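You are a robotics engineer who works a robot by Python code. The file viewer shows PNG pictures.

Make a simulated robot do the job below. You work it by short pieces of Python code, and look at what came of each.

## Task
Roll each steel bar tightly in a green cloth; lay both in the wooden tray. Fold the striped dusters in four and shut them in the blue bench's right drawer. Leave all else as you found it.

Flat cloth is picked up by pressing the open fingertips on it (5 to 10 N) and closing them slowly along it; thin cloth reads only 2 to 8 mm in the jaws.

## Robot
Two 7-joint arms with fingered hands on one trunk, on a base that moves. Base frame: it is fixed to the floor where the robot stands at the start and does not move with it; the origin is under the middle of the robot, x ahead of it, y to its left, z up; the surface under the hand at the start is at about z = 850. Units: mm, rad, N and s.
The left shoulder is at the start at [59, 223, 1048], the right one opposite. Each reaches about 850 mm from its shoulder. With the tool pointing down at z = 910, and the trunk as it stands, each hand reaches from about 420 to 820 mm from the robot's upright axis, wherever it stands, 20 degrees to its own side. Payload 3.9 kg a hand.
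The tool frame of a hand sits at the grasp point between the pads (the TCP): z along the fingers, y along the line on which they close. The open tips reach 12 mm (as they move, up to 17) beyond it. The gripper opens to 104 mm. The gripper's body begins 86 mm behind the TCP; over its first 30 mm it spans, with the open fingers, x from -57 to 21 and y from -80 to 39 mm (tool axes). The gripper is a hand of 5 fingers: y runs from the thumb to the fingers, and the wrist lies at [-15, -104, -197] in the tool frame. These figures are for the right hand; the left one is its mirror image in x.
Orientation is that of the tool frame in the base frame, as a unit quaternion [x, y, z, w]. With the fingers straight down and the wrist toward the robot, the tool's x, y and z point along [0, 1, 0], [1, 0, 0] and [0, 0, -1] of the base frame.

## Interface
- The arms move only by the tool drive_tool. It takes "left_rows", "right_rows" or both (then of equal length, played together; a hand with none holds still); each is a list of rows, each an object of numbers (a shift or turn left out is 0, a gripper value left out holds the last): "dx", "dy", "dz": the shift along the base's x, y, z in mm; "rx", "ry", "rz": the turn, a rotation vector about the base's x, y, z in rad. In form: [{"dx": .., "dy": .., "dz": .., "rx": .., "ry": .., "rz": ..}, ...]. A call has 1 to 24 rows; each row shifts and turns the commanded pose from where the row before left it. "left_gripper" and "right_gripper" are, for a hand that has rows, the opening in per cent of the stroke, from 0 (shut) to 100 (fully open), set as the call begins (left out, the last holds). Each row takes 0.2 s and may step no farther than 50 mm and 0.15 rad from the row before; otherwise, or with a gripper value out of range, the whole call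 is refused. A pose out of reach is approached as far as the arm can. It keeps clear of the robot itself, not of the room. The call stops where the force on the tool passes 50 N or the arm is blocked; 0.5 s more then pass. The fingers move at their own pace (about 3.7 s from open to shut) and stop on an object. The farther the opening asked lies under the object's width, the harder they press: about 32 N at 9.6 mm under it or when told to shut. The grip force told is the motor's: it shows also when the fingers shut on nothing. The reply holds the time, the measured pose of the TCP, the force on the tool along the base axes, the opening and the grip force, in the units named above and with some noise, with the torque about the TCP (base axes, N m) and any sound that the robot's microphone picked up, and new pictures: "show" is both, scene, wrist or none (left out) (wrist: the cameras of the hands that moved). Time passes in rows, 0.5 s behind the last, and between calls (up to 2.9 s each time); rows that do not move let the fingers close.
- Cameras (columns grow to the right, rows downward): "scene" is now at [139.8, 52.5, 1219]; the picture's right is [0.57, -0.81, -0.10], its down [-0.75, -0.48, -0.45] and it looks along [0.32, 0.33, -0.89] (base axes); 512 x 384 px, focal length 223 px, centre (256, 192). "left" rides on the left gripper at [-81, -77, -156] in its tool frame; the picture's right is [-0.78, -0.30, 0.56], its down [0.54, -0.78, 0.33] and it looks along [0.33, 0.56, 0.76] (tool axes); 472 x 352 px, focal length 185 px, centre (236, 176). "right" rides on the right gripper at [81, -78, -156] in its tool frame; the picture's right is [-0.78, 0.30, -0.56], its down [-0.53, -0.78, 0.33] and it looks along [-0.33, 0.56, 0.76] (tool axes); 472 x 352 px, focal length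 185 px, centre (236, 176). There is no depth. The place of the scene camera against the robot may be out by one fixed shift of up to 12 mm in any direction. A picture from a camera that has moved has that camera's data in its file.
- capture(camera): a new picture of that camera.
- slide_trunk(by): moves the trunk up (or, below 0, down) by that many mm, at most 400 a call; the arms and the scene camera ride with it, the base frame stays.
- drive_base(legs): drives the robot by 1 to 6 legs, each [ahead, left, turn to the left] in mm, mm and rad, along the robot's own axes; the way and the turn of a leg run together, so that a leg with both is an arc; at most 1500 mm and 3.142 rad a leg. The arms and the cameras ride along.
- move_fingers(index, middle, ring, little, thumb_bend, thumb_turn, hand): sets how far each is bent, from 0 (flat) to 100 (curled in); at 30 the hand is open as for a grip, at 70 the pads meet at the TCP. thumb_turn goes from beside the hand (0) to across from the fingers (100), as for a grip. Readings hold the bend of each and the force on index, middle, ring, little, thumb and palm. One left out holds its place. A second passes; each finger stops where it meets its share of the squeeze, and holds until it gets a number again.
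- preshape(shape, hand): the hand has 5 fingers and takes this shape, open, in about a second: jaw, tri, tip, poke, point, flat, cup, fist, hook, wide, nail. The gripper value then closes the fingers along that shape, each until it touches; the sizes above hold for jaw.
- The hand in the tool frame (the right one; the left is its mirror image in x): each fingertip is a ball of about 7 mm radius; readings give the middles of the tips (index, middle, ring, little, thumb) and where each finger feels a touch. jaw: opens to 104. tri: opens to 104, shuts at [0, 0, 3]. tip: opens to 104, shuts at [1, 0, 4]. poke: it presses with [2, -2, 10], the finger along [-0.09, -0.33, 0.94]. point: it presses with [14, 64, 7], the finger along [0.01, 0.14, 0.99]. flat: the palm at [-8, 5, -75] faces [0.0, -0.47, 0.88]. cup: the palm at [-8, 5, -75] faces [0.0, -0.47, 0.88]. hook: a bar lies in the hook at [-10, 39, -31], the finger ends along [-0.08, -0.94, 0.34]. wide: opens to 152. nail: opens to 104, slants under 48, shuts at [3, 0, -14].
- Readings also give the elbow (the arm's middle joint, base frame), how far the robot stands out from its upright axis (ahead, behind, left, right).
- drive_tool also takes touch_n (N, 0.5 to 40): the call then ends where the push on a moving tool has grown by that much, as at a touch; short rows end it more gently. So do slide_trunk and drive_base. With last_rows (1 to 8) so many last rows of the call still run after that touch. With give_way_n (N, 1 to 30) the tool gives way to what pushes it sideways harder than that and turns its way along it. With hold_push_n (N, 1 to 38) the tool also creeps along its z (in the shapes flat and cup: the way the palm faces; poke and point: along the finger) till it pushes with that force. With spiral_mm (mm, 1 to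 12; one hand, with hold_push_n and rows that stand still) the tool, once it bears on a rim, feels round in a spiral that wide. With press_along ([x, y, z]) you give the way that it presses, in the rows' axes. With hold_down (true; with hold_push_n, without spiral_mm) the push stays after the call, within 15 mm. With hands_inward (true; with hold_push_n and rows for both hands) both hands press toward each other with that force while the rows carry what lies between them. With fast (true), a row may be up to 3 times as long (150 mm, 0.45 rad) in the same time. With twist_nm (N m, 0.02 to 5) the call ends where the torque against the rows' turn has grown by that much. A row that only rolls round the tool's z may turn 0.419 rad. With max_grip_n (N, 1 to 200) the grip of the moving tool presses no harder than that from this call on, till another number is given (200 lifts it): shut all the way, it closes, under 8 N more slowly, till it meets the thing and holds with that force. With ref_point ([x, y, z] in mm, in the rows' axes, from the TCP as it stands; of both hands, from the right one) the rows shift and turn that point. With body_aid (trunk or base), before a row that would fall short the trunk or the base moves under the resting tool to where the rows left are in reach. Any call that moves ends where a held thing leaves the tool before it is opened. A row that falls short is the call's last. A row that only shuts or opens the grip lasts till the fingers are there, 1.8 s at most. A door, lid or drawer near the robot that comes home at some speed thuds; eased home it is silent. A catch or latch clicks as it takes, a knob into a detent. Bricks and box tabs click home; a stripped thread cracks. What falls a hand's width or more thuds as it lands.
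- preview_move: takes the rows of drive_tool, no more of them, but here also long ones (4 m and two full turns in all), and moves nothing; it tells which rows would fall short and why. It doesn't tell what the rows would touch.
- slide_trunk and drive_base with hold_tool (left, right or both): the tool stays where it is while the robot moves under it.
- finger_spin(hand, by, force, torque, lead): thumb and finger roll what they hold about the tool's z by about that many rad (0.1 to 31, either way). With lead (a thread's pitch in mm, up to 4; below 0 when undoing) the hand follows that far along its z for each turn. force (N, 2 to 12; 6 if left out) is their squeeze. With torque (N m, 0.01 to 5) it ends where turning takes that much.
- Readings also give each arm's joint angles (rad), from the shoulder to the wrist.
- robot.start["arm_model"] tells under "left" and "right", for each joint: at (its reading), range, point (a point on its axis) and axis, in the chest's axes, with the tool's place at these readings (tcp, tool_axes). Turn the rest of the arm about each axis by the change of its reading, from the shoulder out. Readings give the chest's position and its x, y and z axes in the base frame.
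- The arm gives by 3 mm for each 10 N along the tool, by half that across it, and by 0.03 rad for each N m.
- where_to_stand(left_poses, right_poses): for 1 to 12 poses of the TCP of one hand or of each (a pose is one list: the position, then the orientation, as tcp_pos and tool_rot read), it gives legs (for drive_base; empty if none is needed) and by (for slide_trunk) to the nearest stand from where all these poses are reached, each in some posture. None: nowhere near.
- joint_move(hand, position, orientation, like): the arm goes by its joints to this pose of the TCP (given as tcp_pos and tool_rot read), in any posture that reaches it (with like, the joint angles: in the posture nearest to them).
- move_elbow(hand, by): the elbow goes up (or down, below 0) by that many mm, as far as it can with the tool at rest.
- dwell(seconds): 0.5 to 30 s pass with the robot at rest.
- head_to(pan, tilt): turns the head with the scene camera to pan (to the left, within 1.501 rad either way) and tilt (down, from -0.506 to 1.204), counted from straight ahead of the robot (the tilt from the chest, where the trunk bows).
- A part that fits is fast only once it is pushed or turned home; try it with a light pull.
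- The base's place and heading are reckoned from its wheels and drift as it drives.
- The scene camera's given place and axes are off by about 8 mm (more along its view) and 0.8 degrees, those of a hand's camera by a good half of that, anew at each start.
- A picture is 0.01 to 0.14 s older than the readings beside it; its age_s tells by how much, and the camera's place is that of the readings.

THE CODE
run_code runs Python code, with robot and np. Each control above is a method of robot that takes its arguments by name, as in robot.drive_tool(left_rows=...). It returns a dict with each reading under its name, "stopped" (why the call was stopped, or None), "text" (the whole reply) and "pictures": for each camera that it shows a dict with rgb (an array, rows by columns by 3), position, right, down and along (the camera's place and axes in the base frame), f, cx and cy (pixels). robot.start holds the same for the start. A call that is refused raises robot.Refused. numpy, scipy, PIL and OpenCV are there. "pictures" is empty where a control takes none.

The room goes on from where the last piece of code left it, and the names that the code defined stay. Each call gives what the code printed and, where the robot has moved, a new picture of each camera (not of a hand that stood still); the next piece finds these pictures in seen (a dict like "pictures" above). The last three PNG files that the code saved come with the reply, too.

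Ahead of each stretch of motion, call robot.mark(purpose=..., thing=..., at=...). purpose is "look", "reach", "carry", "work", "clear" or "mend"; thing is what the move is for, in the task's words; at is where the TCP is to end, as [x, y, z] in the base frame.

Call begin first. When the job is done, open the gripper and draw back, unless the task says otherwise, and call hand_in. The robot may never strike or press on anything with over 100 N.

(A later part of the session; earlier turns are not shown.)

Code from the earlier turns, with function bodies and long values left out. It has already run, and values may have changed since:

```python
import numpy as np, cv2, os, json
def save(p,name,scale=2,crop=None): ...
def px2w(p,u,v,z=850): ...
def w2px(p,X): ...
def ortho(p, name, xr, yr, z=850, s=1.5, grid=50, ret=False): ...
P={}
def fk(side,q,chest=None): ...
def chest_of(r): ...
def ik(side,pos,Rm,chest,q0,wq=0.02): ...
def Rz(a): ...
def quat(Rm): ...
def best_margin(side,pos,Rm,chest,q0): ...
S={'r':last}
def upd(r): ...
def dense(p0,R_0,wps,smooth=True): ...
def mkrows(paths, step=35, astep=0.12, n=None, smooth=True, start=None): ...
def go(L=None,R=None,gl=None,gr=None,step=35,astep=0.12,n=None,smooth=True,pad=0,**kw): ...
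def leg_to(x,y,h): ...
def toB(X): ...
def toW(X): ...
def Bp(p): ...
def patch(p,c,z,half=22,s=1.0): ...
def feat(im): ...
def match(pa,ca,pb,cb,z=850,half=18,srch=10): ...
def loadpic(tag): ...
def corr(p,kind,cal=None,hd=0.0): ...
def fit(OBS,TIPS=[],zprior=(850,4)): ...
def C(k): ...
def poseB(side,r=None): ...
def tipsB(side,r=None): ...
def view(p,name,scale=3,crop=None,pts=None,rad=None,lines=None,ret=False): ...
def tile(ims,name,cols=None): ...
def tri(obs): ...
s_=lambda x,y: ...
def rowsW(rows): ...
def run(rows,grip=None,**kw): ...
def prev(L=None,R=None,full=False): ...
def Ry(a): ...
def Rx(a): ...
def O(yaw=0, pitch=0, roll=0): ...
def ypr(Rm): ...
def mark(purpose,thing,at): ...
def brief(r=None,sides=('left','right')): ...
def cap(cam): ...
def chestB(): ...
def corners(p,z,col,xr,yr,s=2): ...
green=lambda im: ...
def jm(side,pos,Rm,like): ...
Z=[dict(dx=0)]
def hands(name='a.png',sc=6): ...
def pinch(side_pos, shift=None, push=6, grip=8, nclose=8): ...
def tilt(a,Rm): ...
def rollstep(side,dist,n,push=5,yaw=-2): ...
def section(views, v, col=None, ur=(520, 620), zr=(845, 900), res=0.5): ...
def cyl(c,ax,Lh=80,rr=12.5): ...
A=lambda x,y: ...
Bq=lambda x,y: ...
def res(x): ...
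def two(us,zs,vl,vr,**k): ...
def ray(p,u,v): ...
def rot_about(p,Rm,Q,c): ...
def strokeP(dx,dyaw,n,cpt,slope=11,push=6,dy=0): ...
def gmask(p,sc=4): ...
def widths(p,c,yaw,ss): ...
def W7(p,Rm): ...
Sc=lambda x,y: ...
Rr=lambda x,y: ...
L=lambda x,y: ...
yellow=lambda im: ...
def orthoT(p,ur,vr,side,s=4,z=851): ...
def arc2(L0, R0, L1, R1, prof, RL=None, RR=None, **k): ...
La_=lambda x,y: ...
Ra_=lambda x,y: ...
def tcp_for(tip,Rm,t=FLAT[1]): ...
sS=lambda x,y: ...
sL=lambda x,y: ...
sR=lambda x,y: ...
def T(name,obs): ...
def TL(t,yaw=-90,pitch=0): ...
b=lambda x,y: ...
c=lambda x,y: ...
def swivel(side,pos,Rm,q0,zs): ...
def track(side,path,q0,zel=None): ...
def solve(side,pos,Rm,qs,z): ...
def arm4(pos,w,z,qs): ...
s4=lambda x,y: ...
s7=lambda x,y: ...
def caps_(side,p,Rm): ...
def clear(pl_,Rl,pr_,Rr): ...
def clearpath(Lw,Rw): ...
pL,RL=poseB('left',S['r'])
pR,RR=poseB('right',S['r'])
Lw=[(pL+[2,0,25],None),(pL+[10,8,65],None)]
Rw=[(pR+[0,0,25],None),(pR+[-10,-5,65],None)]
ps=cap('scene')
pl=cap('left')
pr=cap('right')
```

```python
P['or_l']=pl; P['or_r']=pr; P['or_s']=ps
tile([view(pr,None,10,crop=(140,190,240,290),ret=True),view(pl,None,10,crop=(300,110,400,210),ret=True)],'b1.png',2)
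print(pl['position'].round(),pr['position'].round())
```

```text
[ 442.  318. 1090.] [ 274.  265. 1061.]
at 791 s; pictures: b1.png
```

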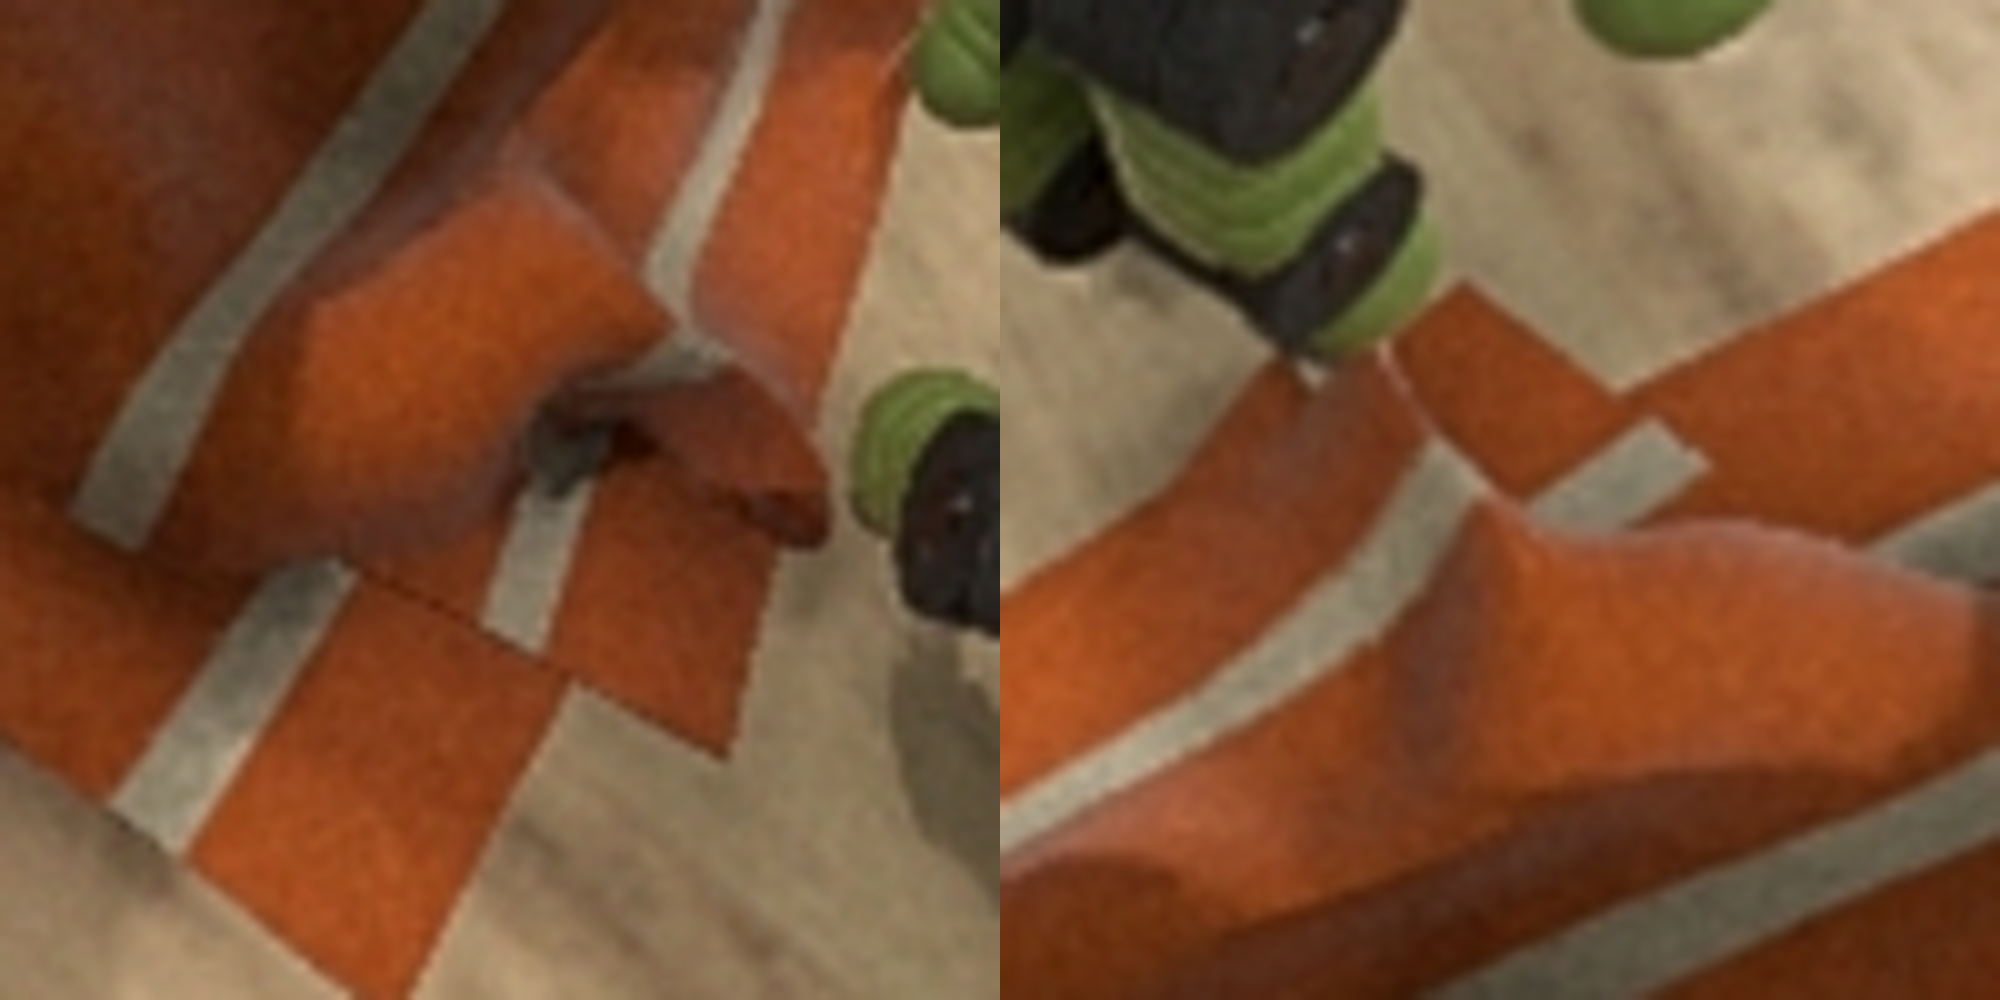

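View /workdir/runs/start0/b1.png

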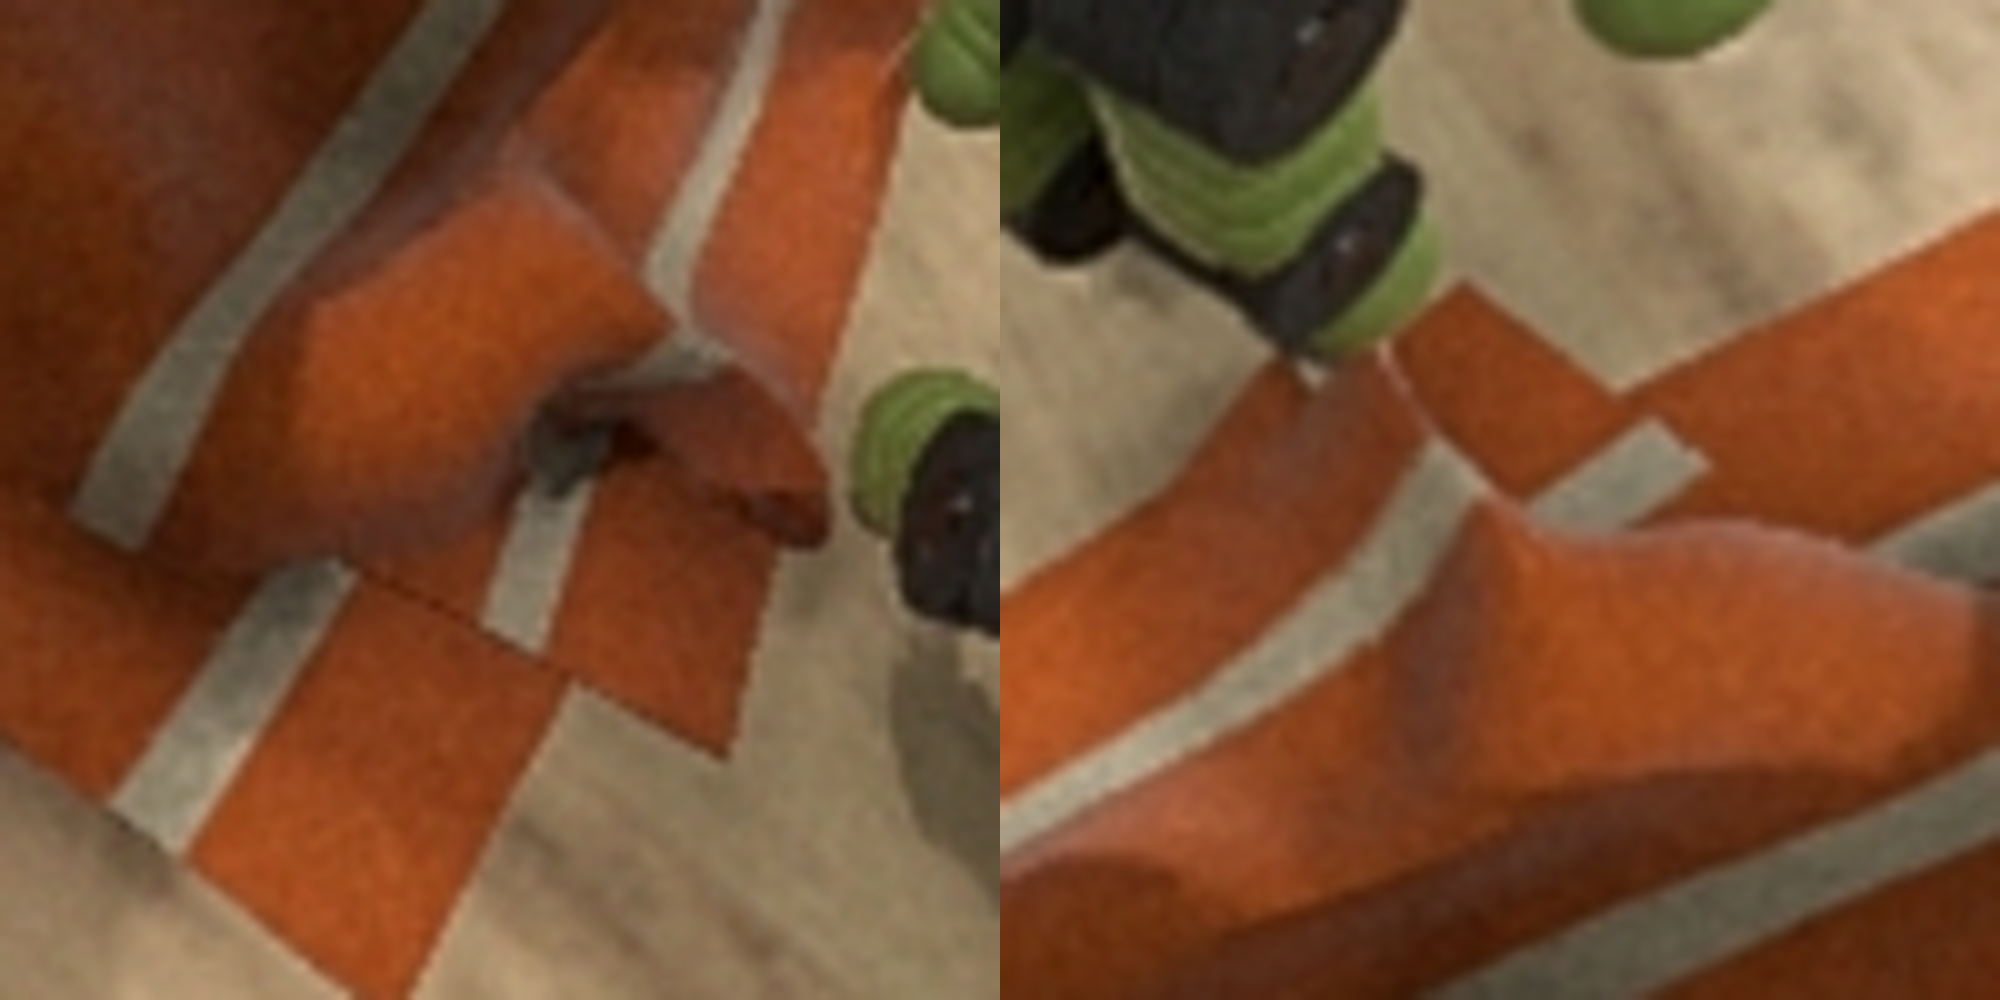

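```python
T('crest s5',[(pr,(209,224)),(pl,(345.5,156.5))])
T('crease top',[(pr,(192,206)),(pl,(343,178))])
T('s4 end',[(pr,(150.5,243)),(pl,(150+793/3,50+390/3))])
T('Blow',[(pr,(213,266)),(pl,(346.5,138.2))])
print([px2w(pr,222.5,242,z).round() for z in (856,862,868)])
pL,RL=poseB('left',S['r']); pR,RR=poseB('right',S['r'])
Lw=[(np.array([520,265,945.]),O(-60,5)),(np.array([455,235,930.]),O(-10,12)),(np.array([428,208,895.]),O(12,15))]
Rw=[(np.array([395,130,950.]),O(10,20,15)),(np.array([400,50,945.]),O(10,20,30)),(np.array([405,30,930.]),O(10,20,40))]
clearpath(Lw,Rw); prev(L=Lw,R=Rw)
print(O(10,20,40).round(2))
prev(L=Lw+[(np.array([428,208,868.]),O(12,15)),(np.array([428,208,900.]),O(12,-35))],R=Rw+[Rw[-1]]*2)
```

```text
crest s5 [419.7 224.1 887.6] [[0.0, 0.0], [0.0, 0.0]]
crease top [429.8 248.2 883.1] [[4.1, 1.2], [4.0, 3.9]]
s4 end [376.2 260.3 854.2] [[-0.6, -0.2], [-0.7, -0.5]]
Blow [404.3 183.4 851.2] [[-0.9, -0.2], [-0.6, -0.7]]
[array([438., 187., 856.]), array([434., 189., 862.]), array([429., 191., 868.])]
clear [(np.float64(57.8), 4, 4), (np.float64(110.4), 4, 4), (np.float64(98.9), 0, 6)]
PREV: every row is in reach
[[-0.35  0.93  0.15]
 [ 0.72  0.16  0.68]
 [ 0.6   0.34 -0.72]]
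PREV: every row is in reach
at 791 s; pictures: scene
```

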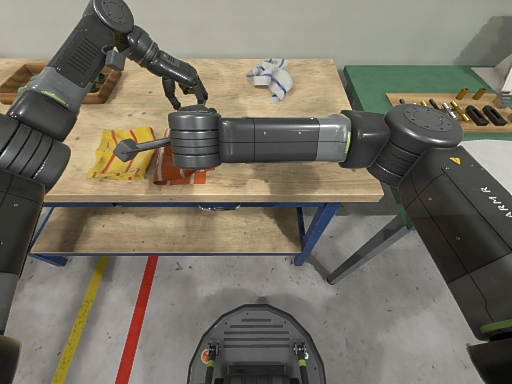

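```python
Rw=[(np.array([415,170,935.]),O(10,15,22)),(np.array([430,135,900.]),O(5,12,45))]
prev(R=Rw)
mark('mend','orange striped duster',[430,195,868])
go(R=Rw,step=25)
brief(); print(tipsB('right').round())
ps=cap('scene'); pl=cap('left'); pr=cap('right')
print(pr['position'].round())
tile([view(pl,None,3,crop=(150,50,472,352),ret=True),view(pr,None,5,crop=(90,120,290,300),ret=True)],'a_lr.png',2)
view(ps,'a_s.png',10,crop=(140,110,260,200))
```

```text
PREV: every row is in reach
t 792.6 stopped: None
  left [537.5 250.2 936.1] [-82.   -0.   -0.1] F [ 0.5 -0.5 -0.6] gap 23.1 grip 0.1 ff [0.1, 0.0, 0.0, 0.0, 0.1, 0.0] elb [ 244.  416. 1075.] m 0.49 j6
  right [430.6 134.7 900.7] [ 4.5 11.8 45.3] F [ 0.  -0.4  0.3] gap 24.1 grip 0.1 ff [0.1, 0.0, 0.1, 0.0, 0.0, 0.0] elb [ 195. -303.  973.] m 0.63 j4
[[449. 146. 908.]
 [451. 132. 895.]
 [424.  78. 920.]
 [424.  64. 916.]
 [412. 135. 894.]]
[ 326.   77. 1049.]
at 793 s; pictures: scene, right, a_lr.png, a_s.png
```

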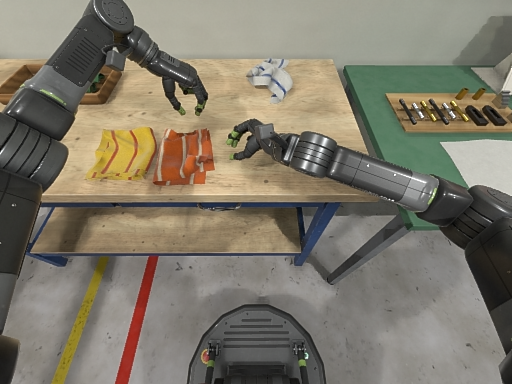

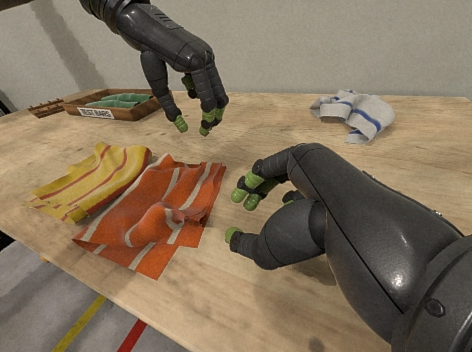

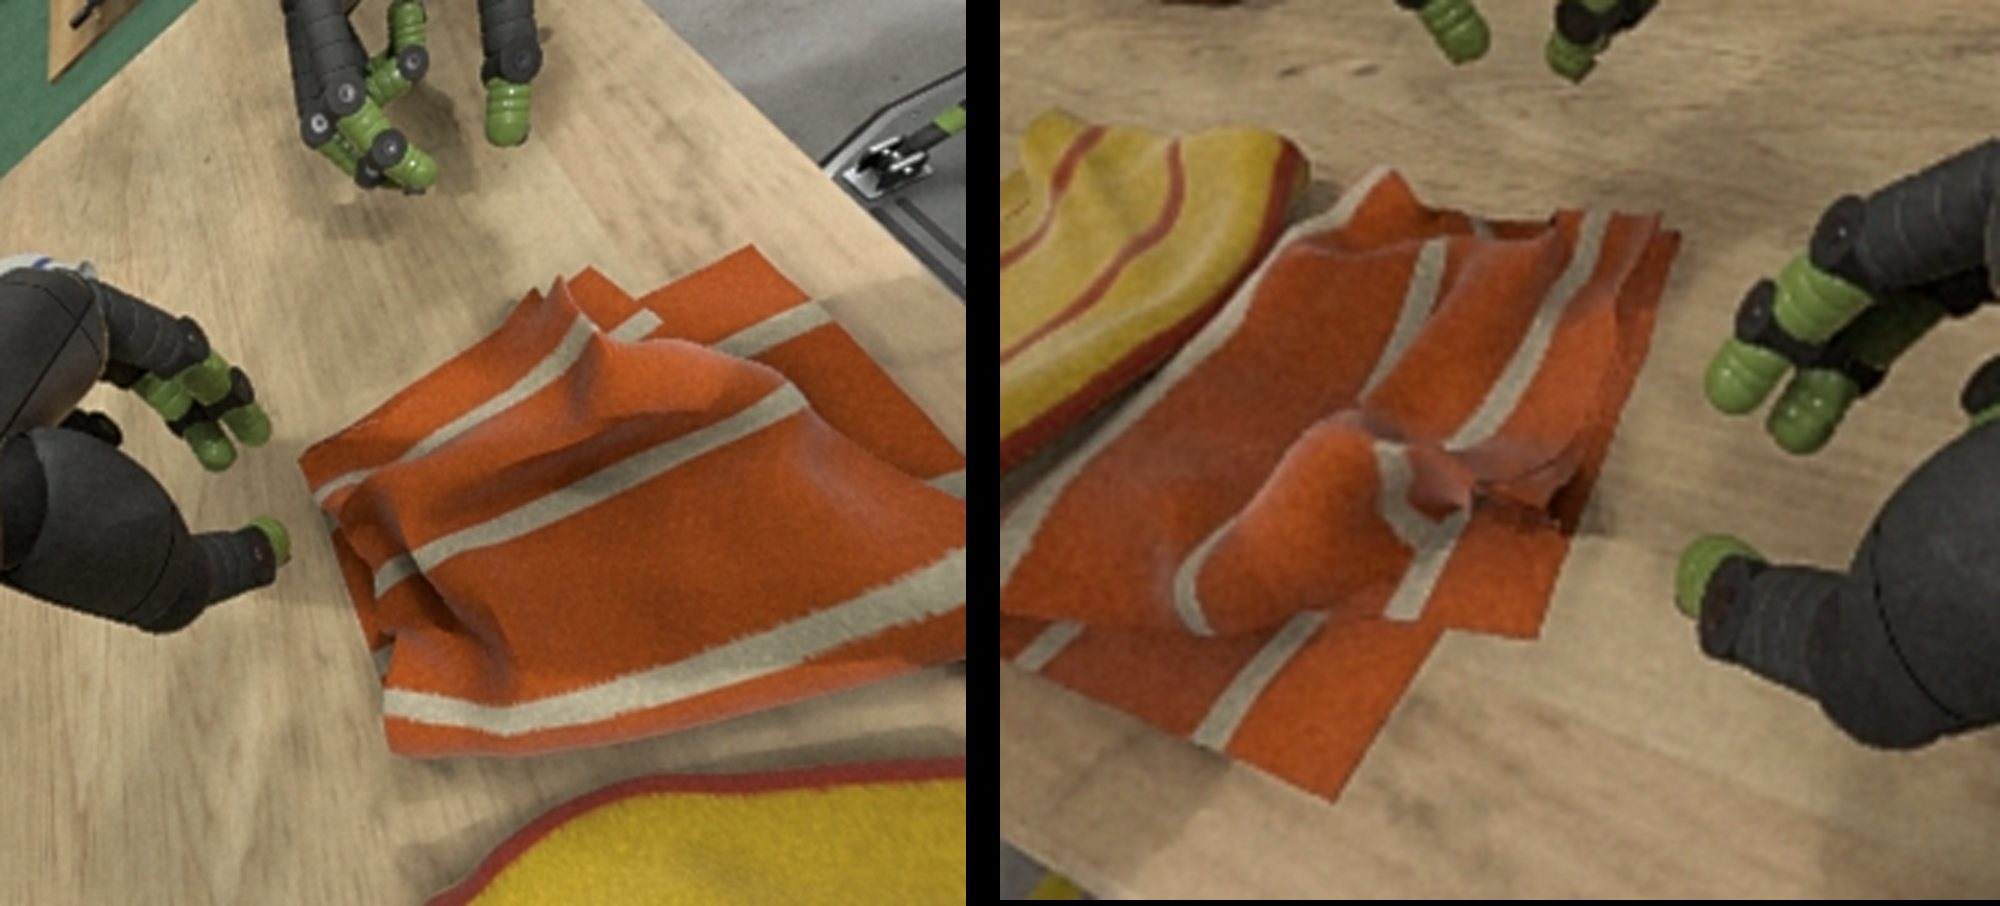

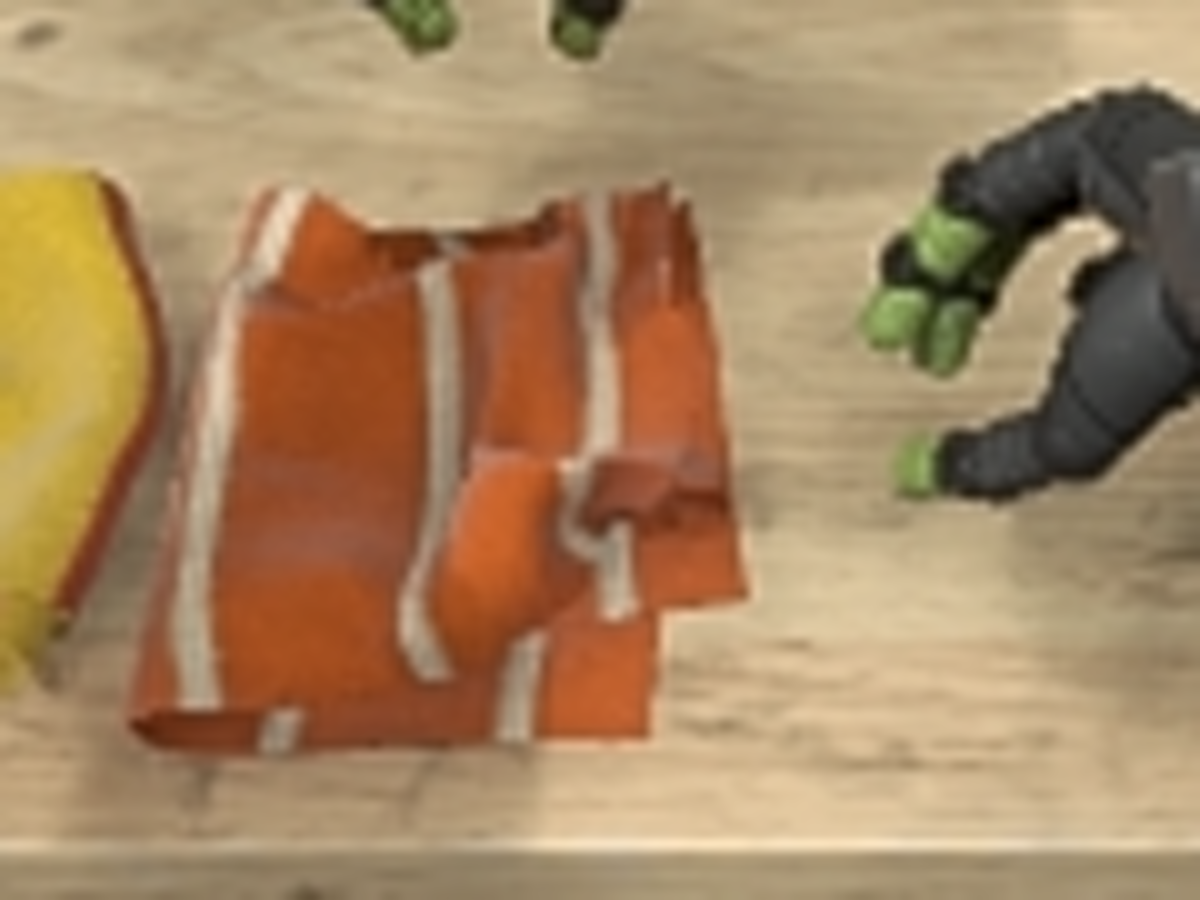

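```python
pr0=P['or_r']
T('crest s5',[(pr,(90+390/5,120+443/5)),(pl,(345.5,156.5))])
T('peak',[(pr,(90+472/5,120+490/5)),(pl,(150+560/3,50+277/3))])
T('Btip',[(pr,(90+560/5,120+525/5)),(pl,(150+535/3,50+288/3))])
pR,RR=poseB('right',S['r'])
Lw=[(np.array([500,258,945.]),O(-50,8)),(np.array([435,232,925.]),O(0,15)),(np.array([419,222,898.]),O(12,18))]
clearpath(Lw+[(np.array([424,221,881.]),O(12,18)),(np.array([428,221,903.]),O(12,-30))],[(pR,RR)]*5)
prev(L=Lw+[(np.array([424,221,881.]),O(12,18)),(np.array([428,221,903.]),O(12,-30))])
mark('mend','orange striped duster',[424,221,881])
go(L=Lw,gl=27,step=25)
brief(sides=['left']); print(tipsB('left').round())
ps=cap('scene'); pl=cap('left'); pr=cap('right')
tile([view(pl,None,5,crop=(170,130,370,310),ret=True),view(pr,None,5,crop=(90,120,290,300),ret=True)],'a_lr.png',2)
```

```text
crest s5 [419.6 223.3 888.1] [[-0.0, 0.0], [-0.0, 0.0]]
peak [418.7 200.4 881.7] [[0.3, -0.3], [0.5, -0.0]]
Btip [427.3 187.9 861.2] [[-0.4, 0.4], [-0.6, -0.0]]
clear [(np.float64(85.2), 4, 4), (np.float64(35.1), 0, 0), (np.float64(8.7), 0, 0), (np.float64(8.7), 0, 0), (np.float64(12.0), 0, 0)]
PREV: every row is in reach
t 795.8 stopped: None
  left [419.  222.3 897.7] [11.8 17.7  0.4] F [ 0.1 -0.1 -0.4] gap 28.2 grip 0.0 ff [0.0, 0.1, 0.0, 0.1, 0.1, 0.0] elb [177. 485. 982.] m 0.29 j6
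[[442. 218. 900.]
 [438. 236. 901.]
 [391. 241. 948.]
 [386. 252. 954.]
 [399. 218. 888.]]
at 796 s; pictures: scene, left, a_lr.png
```

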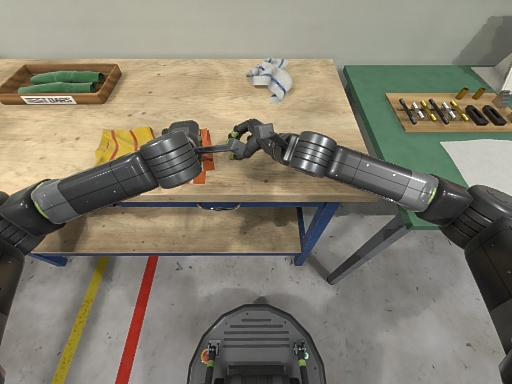

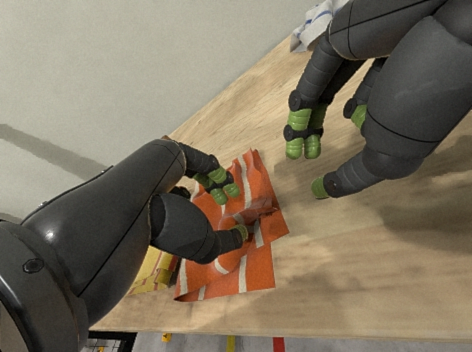

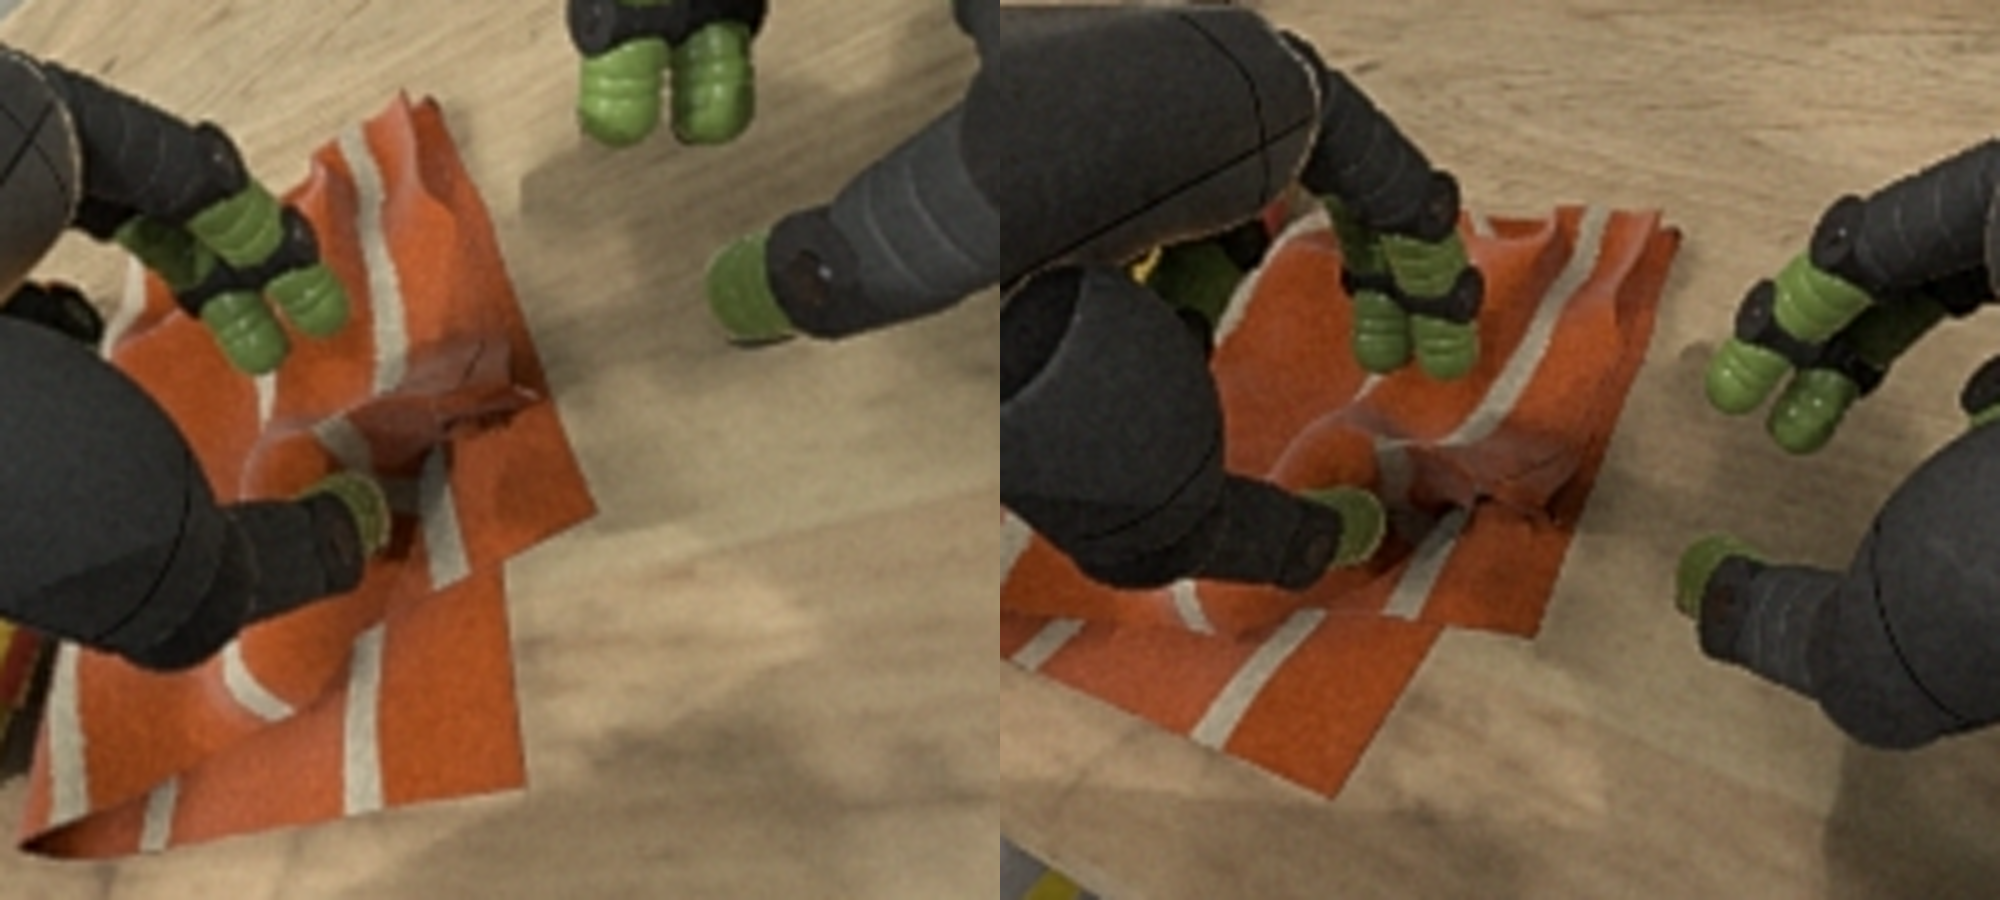

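```python
go(L=[(np.array([424,220,882.]),O(12,16))],step=10)
run({'left':Z*3},{'left':0},max_grip_n=11)
brief(sides=['left']); print(S['r']['left_fingertips'])
Lw=[(np.array([427,221,897.]),O(12,0)),(np.array([432,222,906.]),O(12,-28))]
prev(L=Lw)
go(L=Lw,step=10,pad=1)
brief(sides=['left']); print(tipsB('left').round())
ps=cap('scene'); pl=cap('left'); pr=cap('right')
tile([view(pl,None,5,crop=(170,130,370,310),ret=True),view(pr,None,5,crop=(90,120,290,300),ret=True)],'a_lr.png',2)
view(ps,'a_s.png',10,crop=(140,110,260,200))
```

```text
t 799.5 stopped: None
  left [423.6 219.9 882.5] [12.1 16.3  0.1] F [ 0.3  0.1 -0.4] gap 0.0 grip 11.0 ff [0.1, 0.0, 0.0, 0.0, 0.1, 0.1] elb [175. 483. 976.] m 0.32 j6
[[-8.9, 0.8, 4.5], [8.9, 3.1, 6.5], [25.1, -7.3, -64.5], [37.2, -6.2, -69.1], [1.3, -7.3, 5.1]]
PREV: every row is in reach
t 802.3 stopped: None
  left [432.1 222.  905.2] [ 11.8 -28.3  -0.2] F [ 0.2 -0.5 -0.3] gap 0.0 grip 10.8 ff [0.0, 0.1, 0.1, 0.1, 0.0, 0.0] elb [ 226.  443. 1037.] m 0.18 j6
[[435. 213. 900.]
 [431. 231. 897.]
 [453. 252. 965.]
 [452. 265. 970.]
 [423. 221. 904.]]
at 802 s; pictures: scene, left, a_lr.png, a_s.png
```

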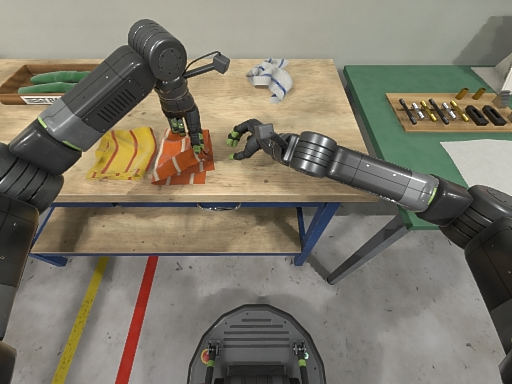

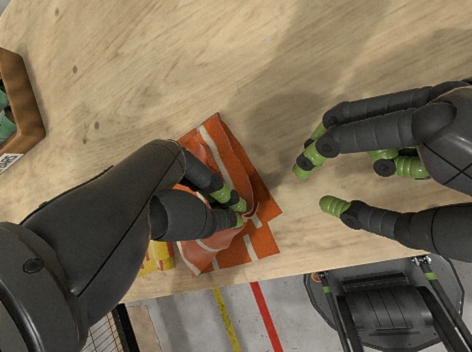

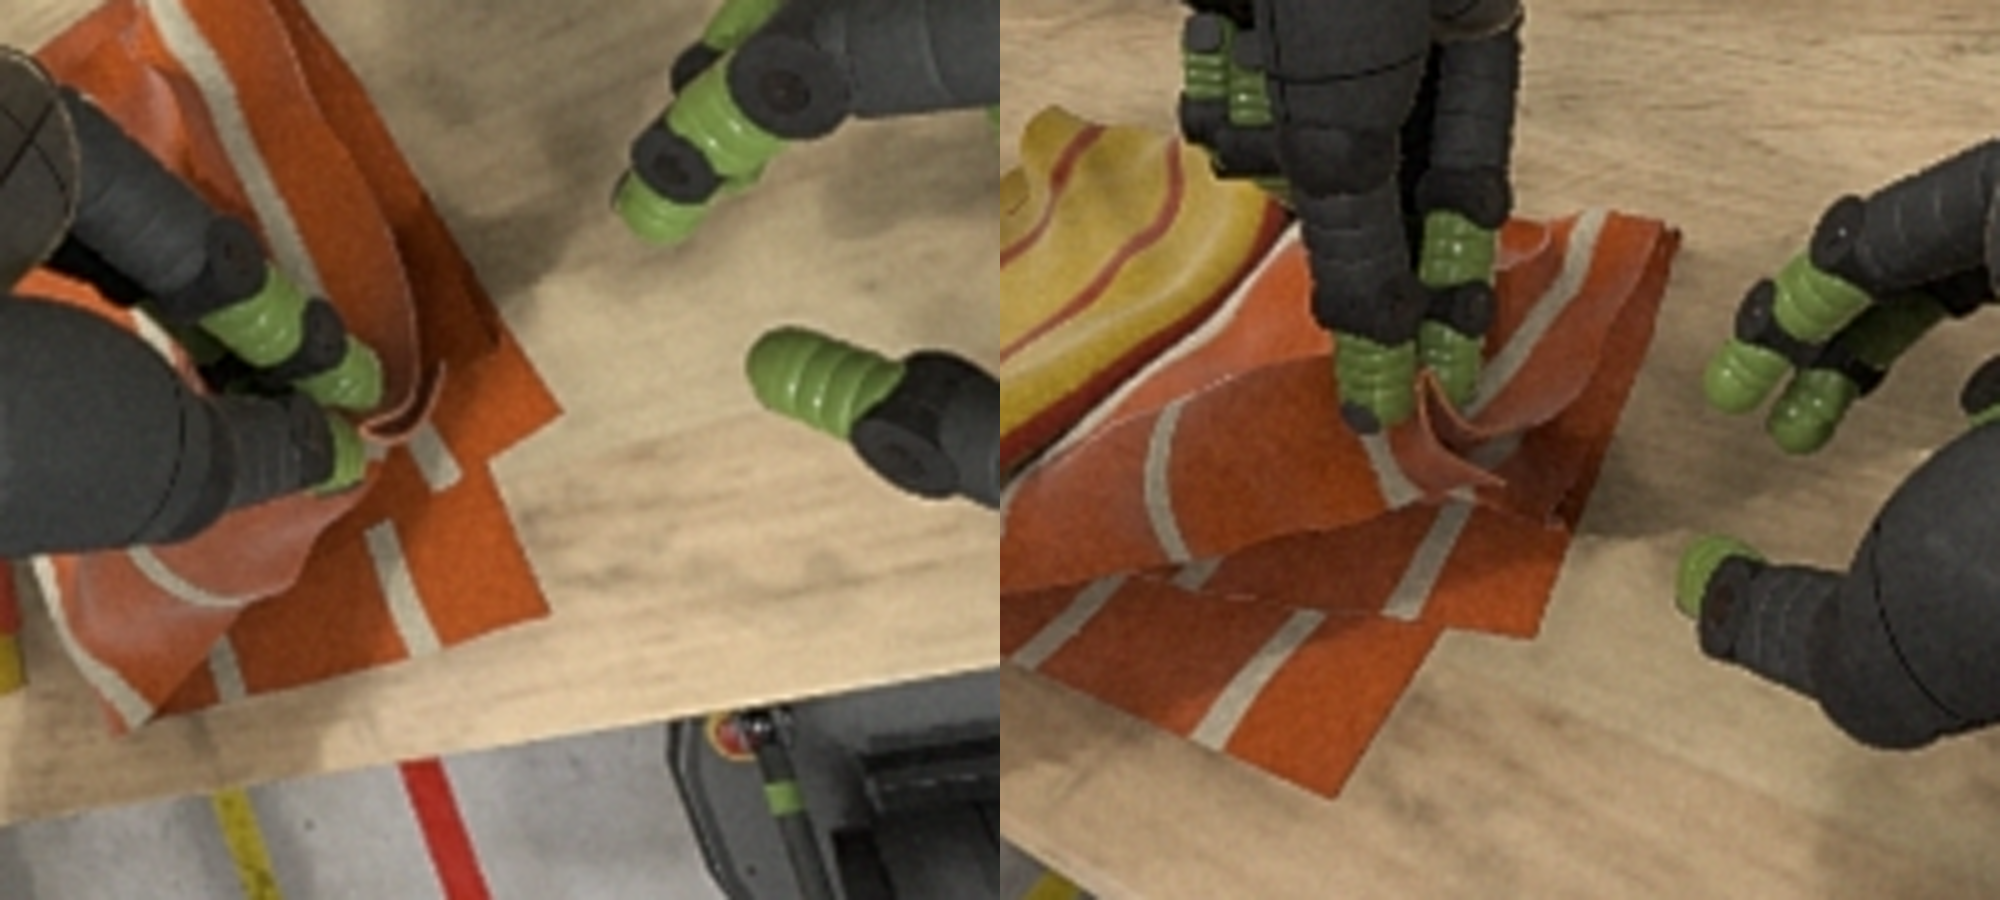

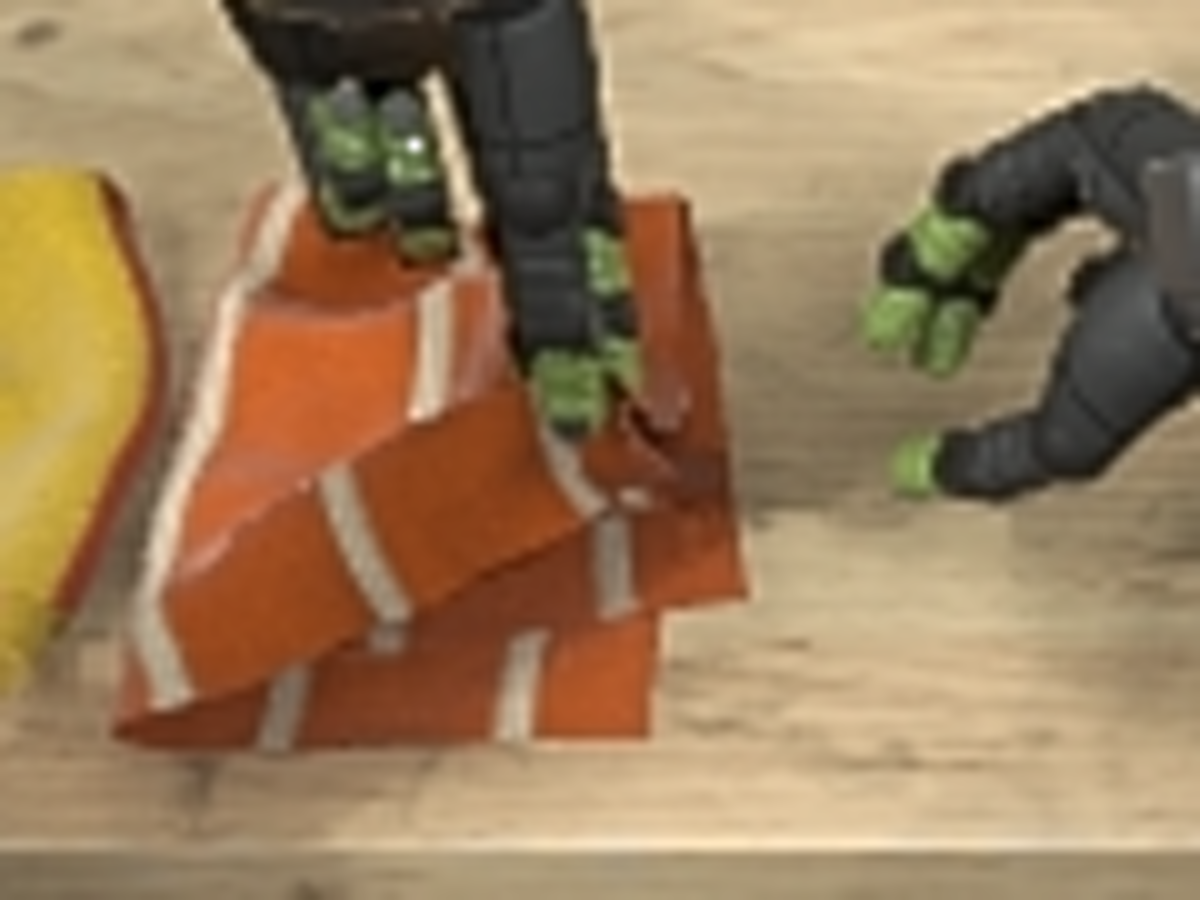

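```python
T('T corner',[(pr,(90+505/5,120+483/5)),(pl,(170+442/5,130+360/5))])
T('B corner',[(pr,(90+562/5,120+525/5)),(pl,(170+498/5,130+345/5))])
def enh(im,g=0.6): return (255*(im/255.)**g).astype(np.uint8)
tile([enh(view(pl,None,14,crop=(225,165,295,235),ret=True)),enh(view(pr,None,14,crop=(150,180,220,250),ret=True))],'b1.png',2)
```

```text
T corner [428.8 202.6 869.9] [[-0.3, -0.0], [0.2, -0.2]]
B corner [427.7 189.7 860.1] [[-1.6, -0.1], [1.1, -1.2]]
at 802 s; pictures: b1.png
```

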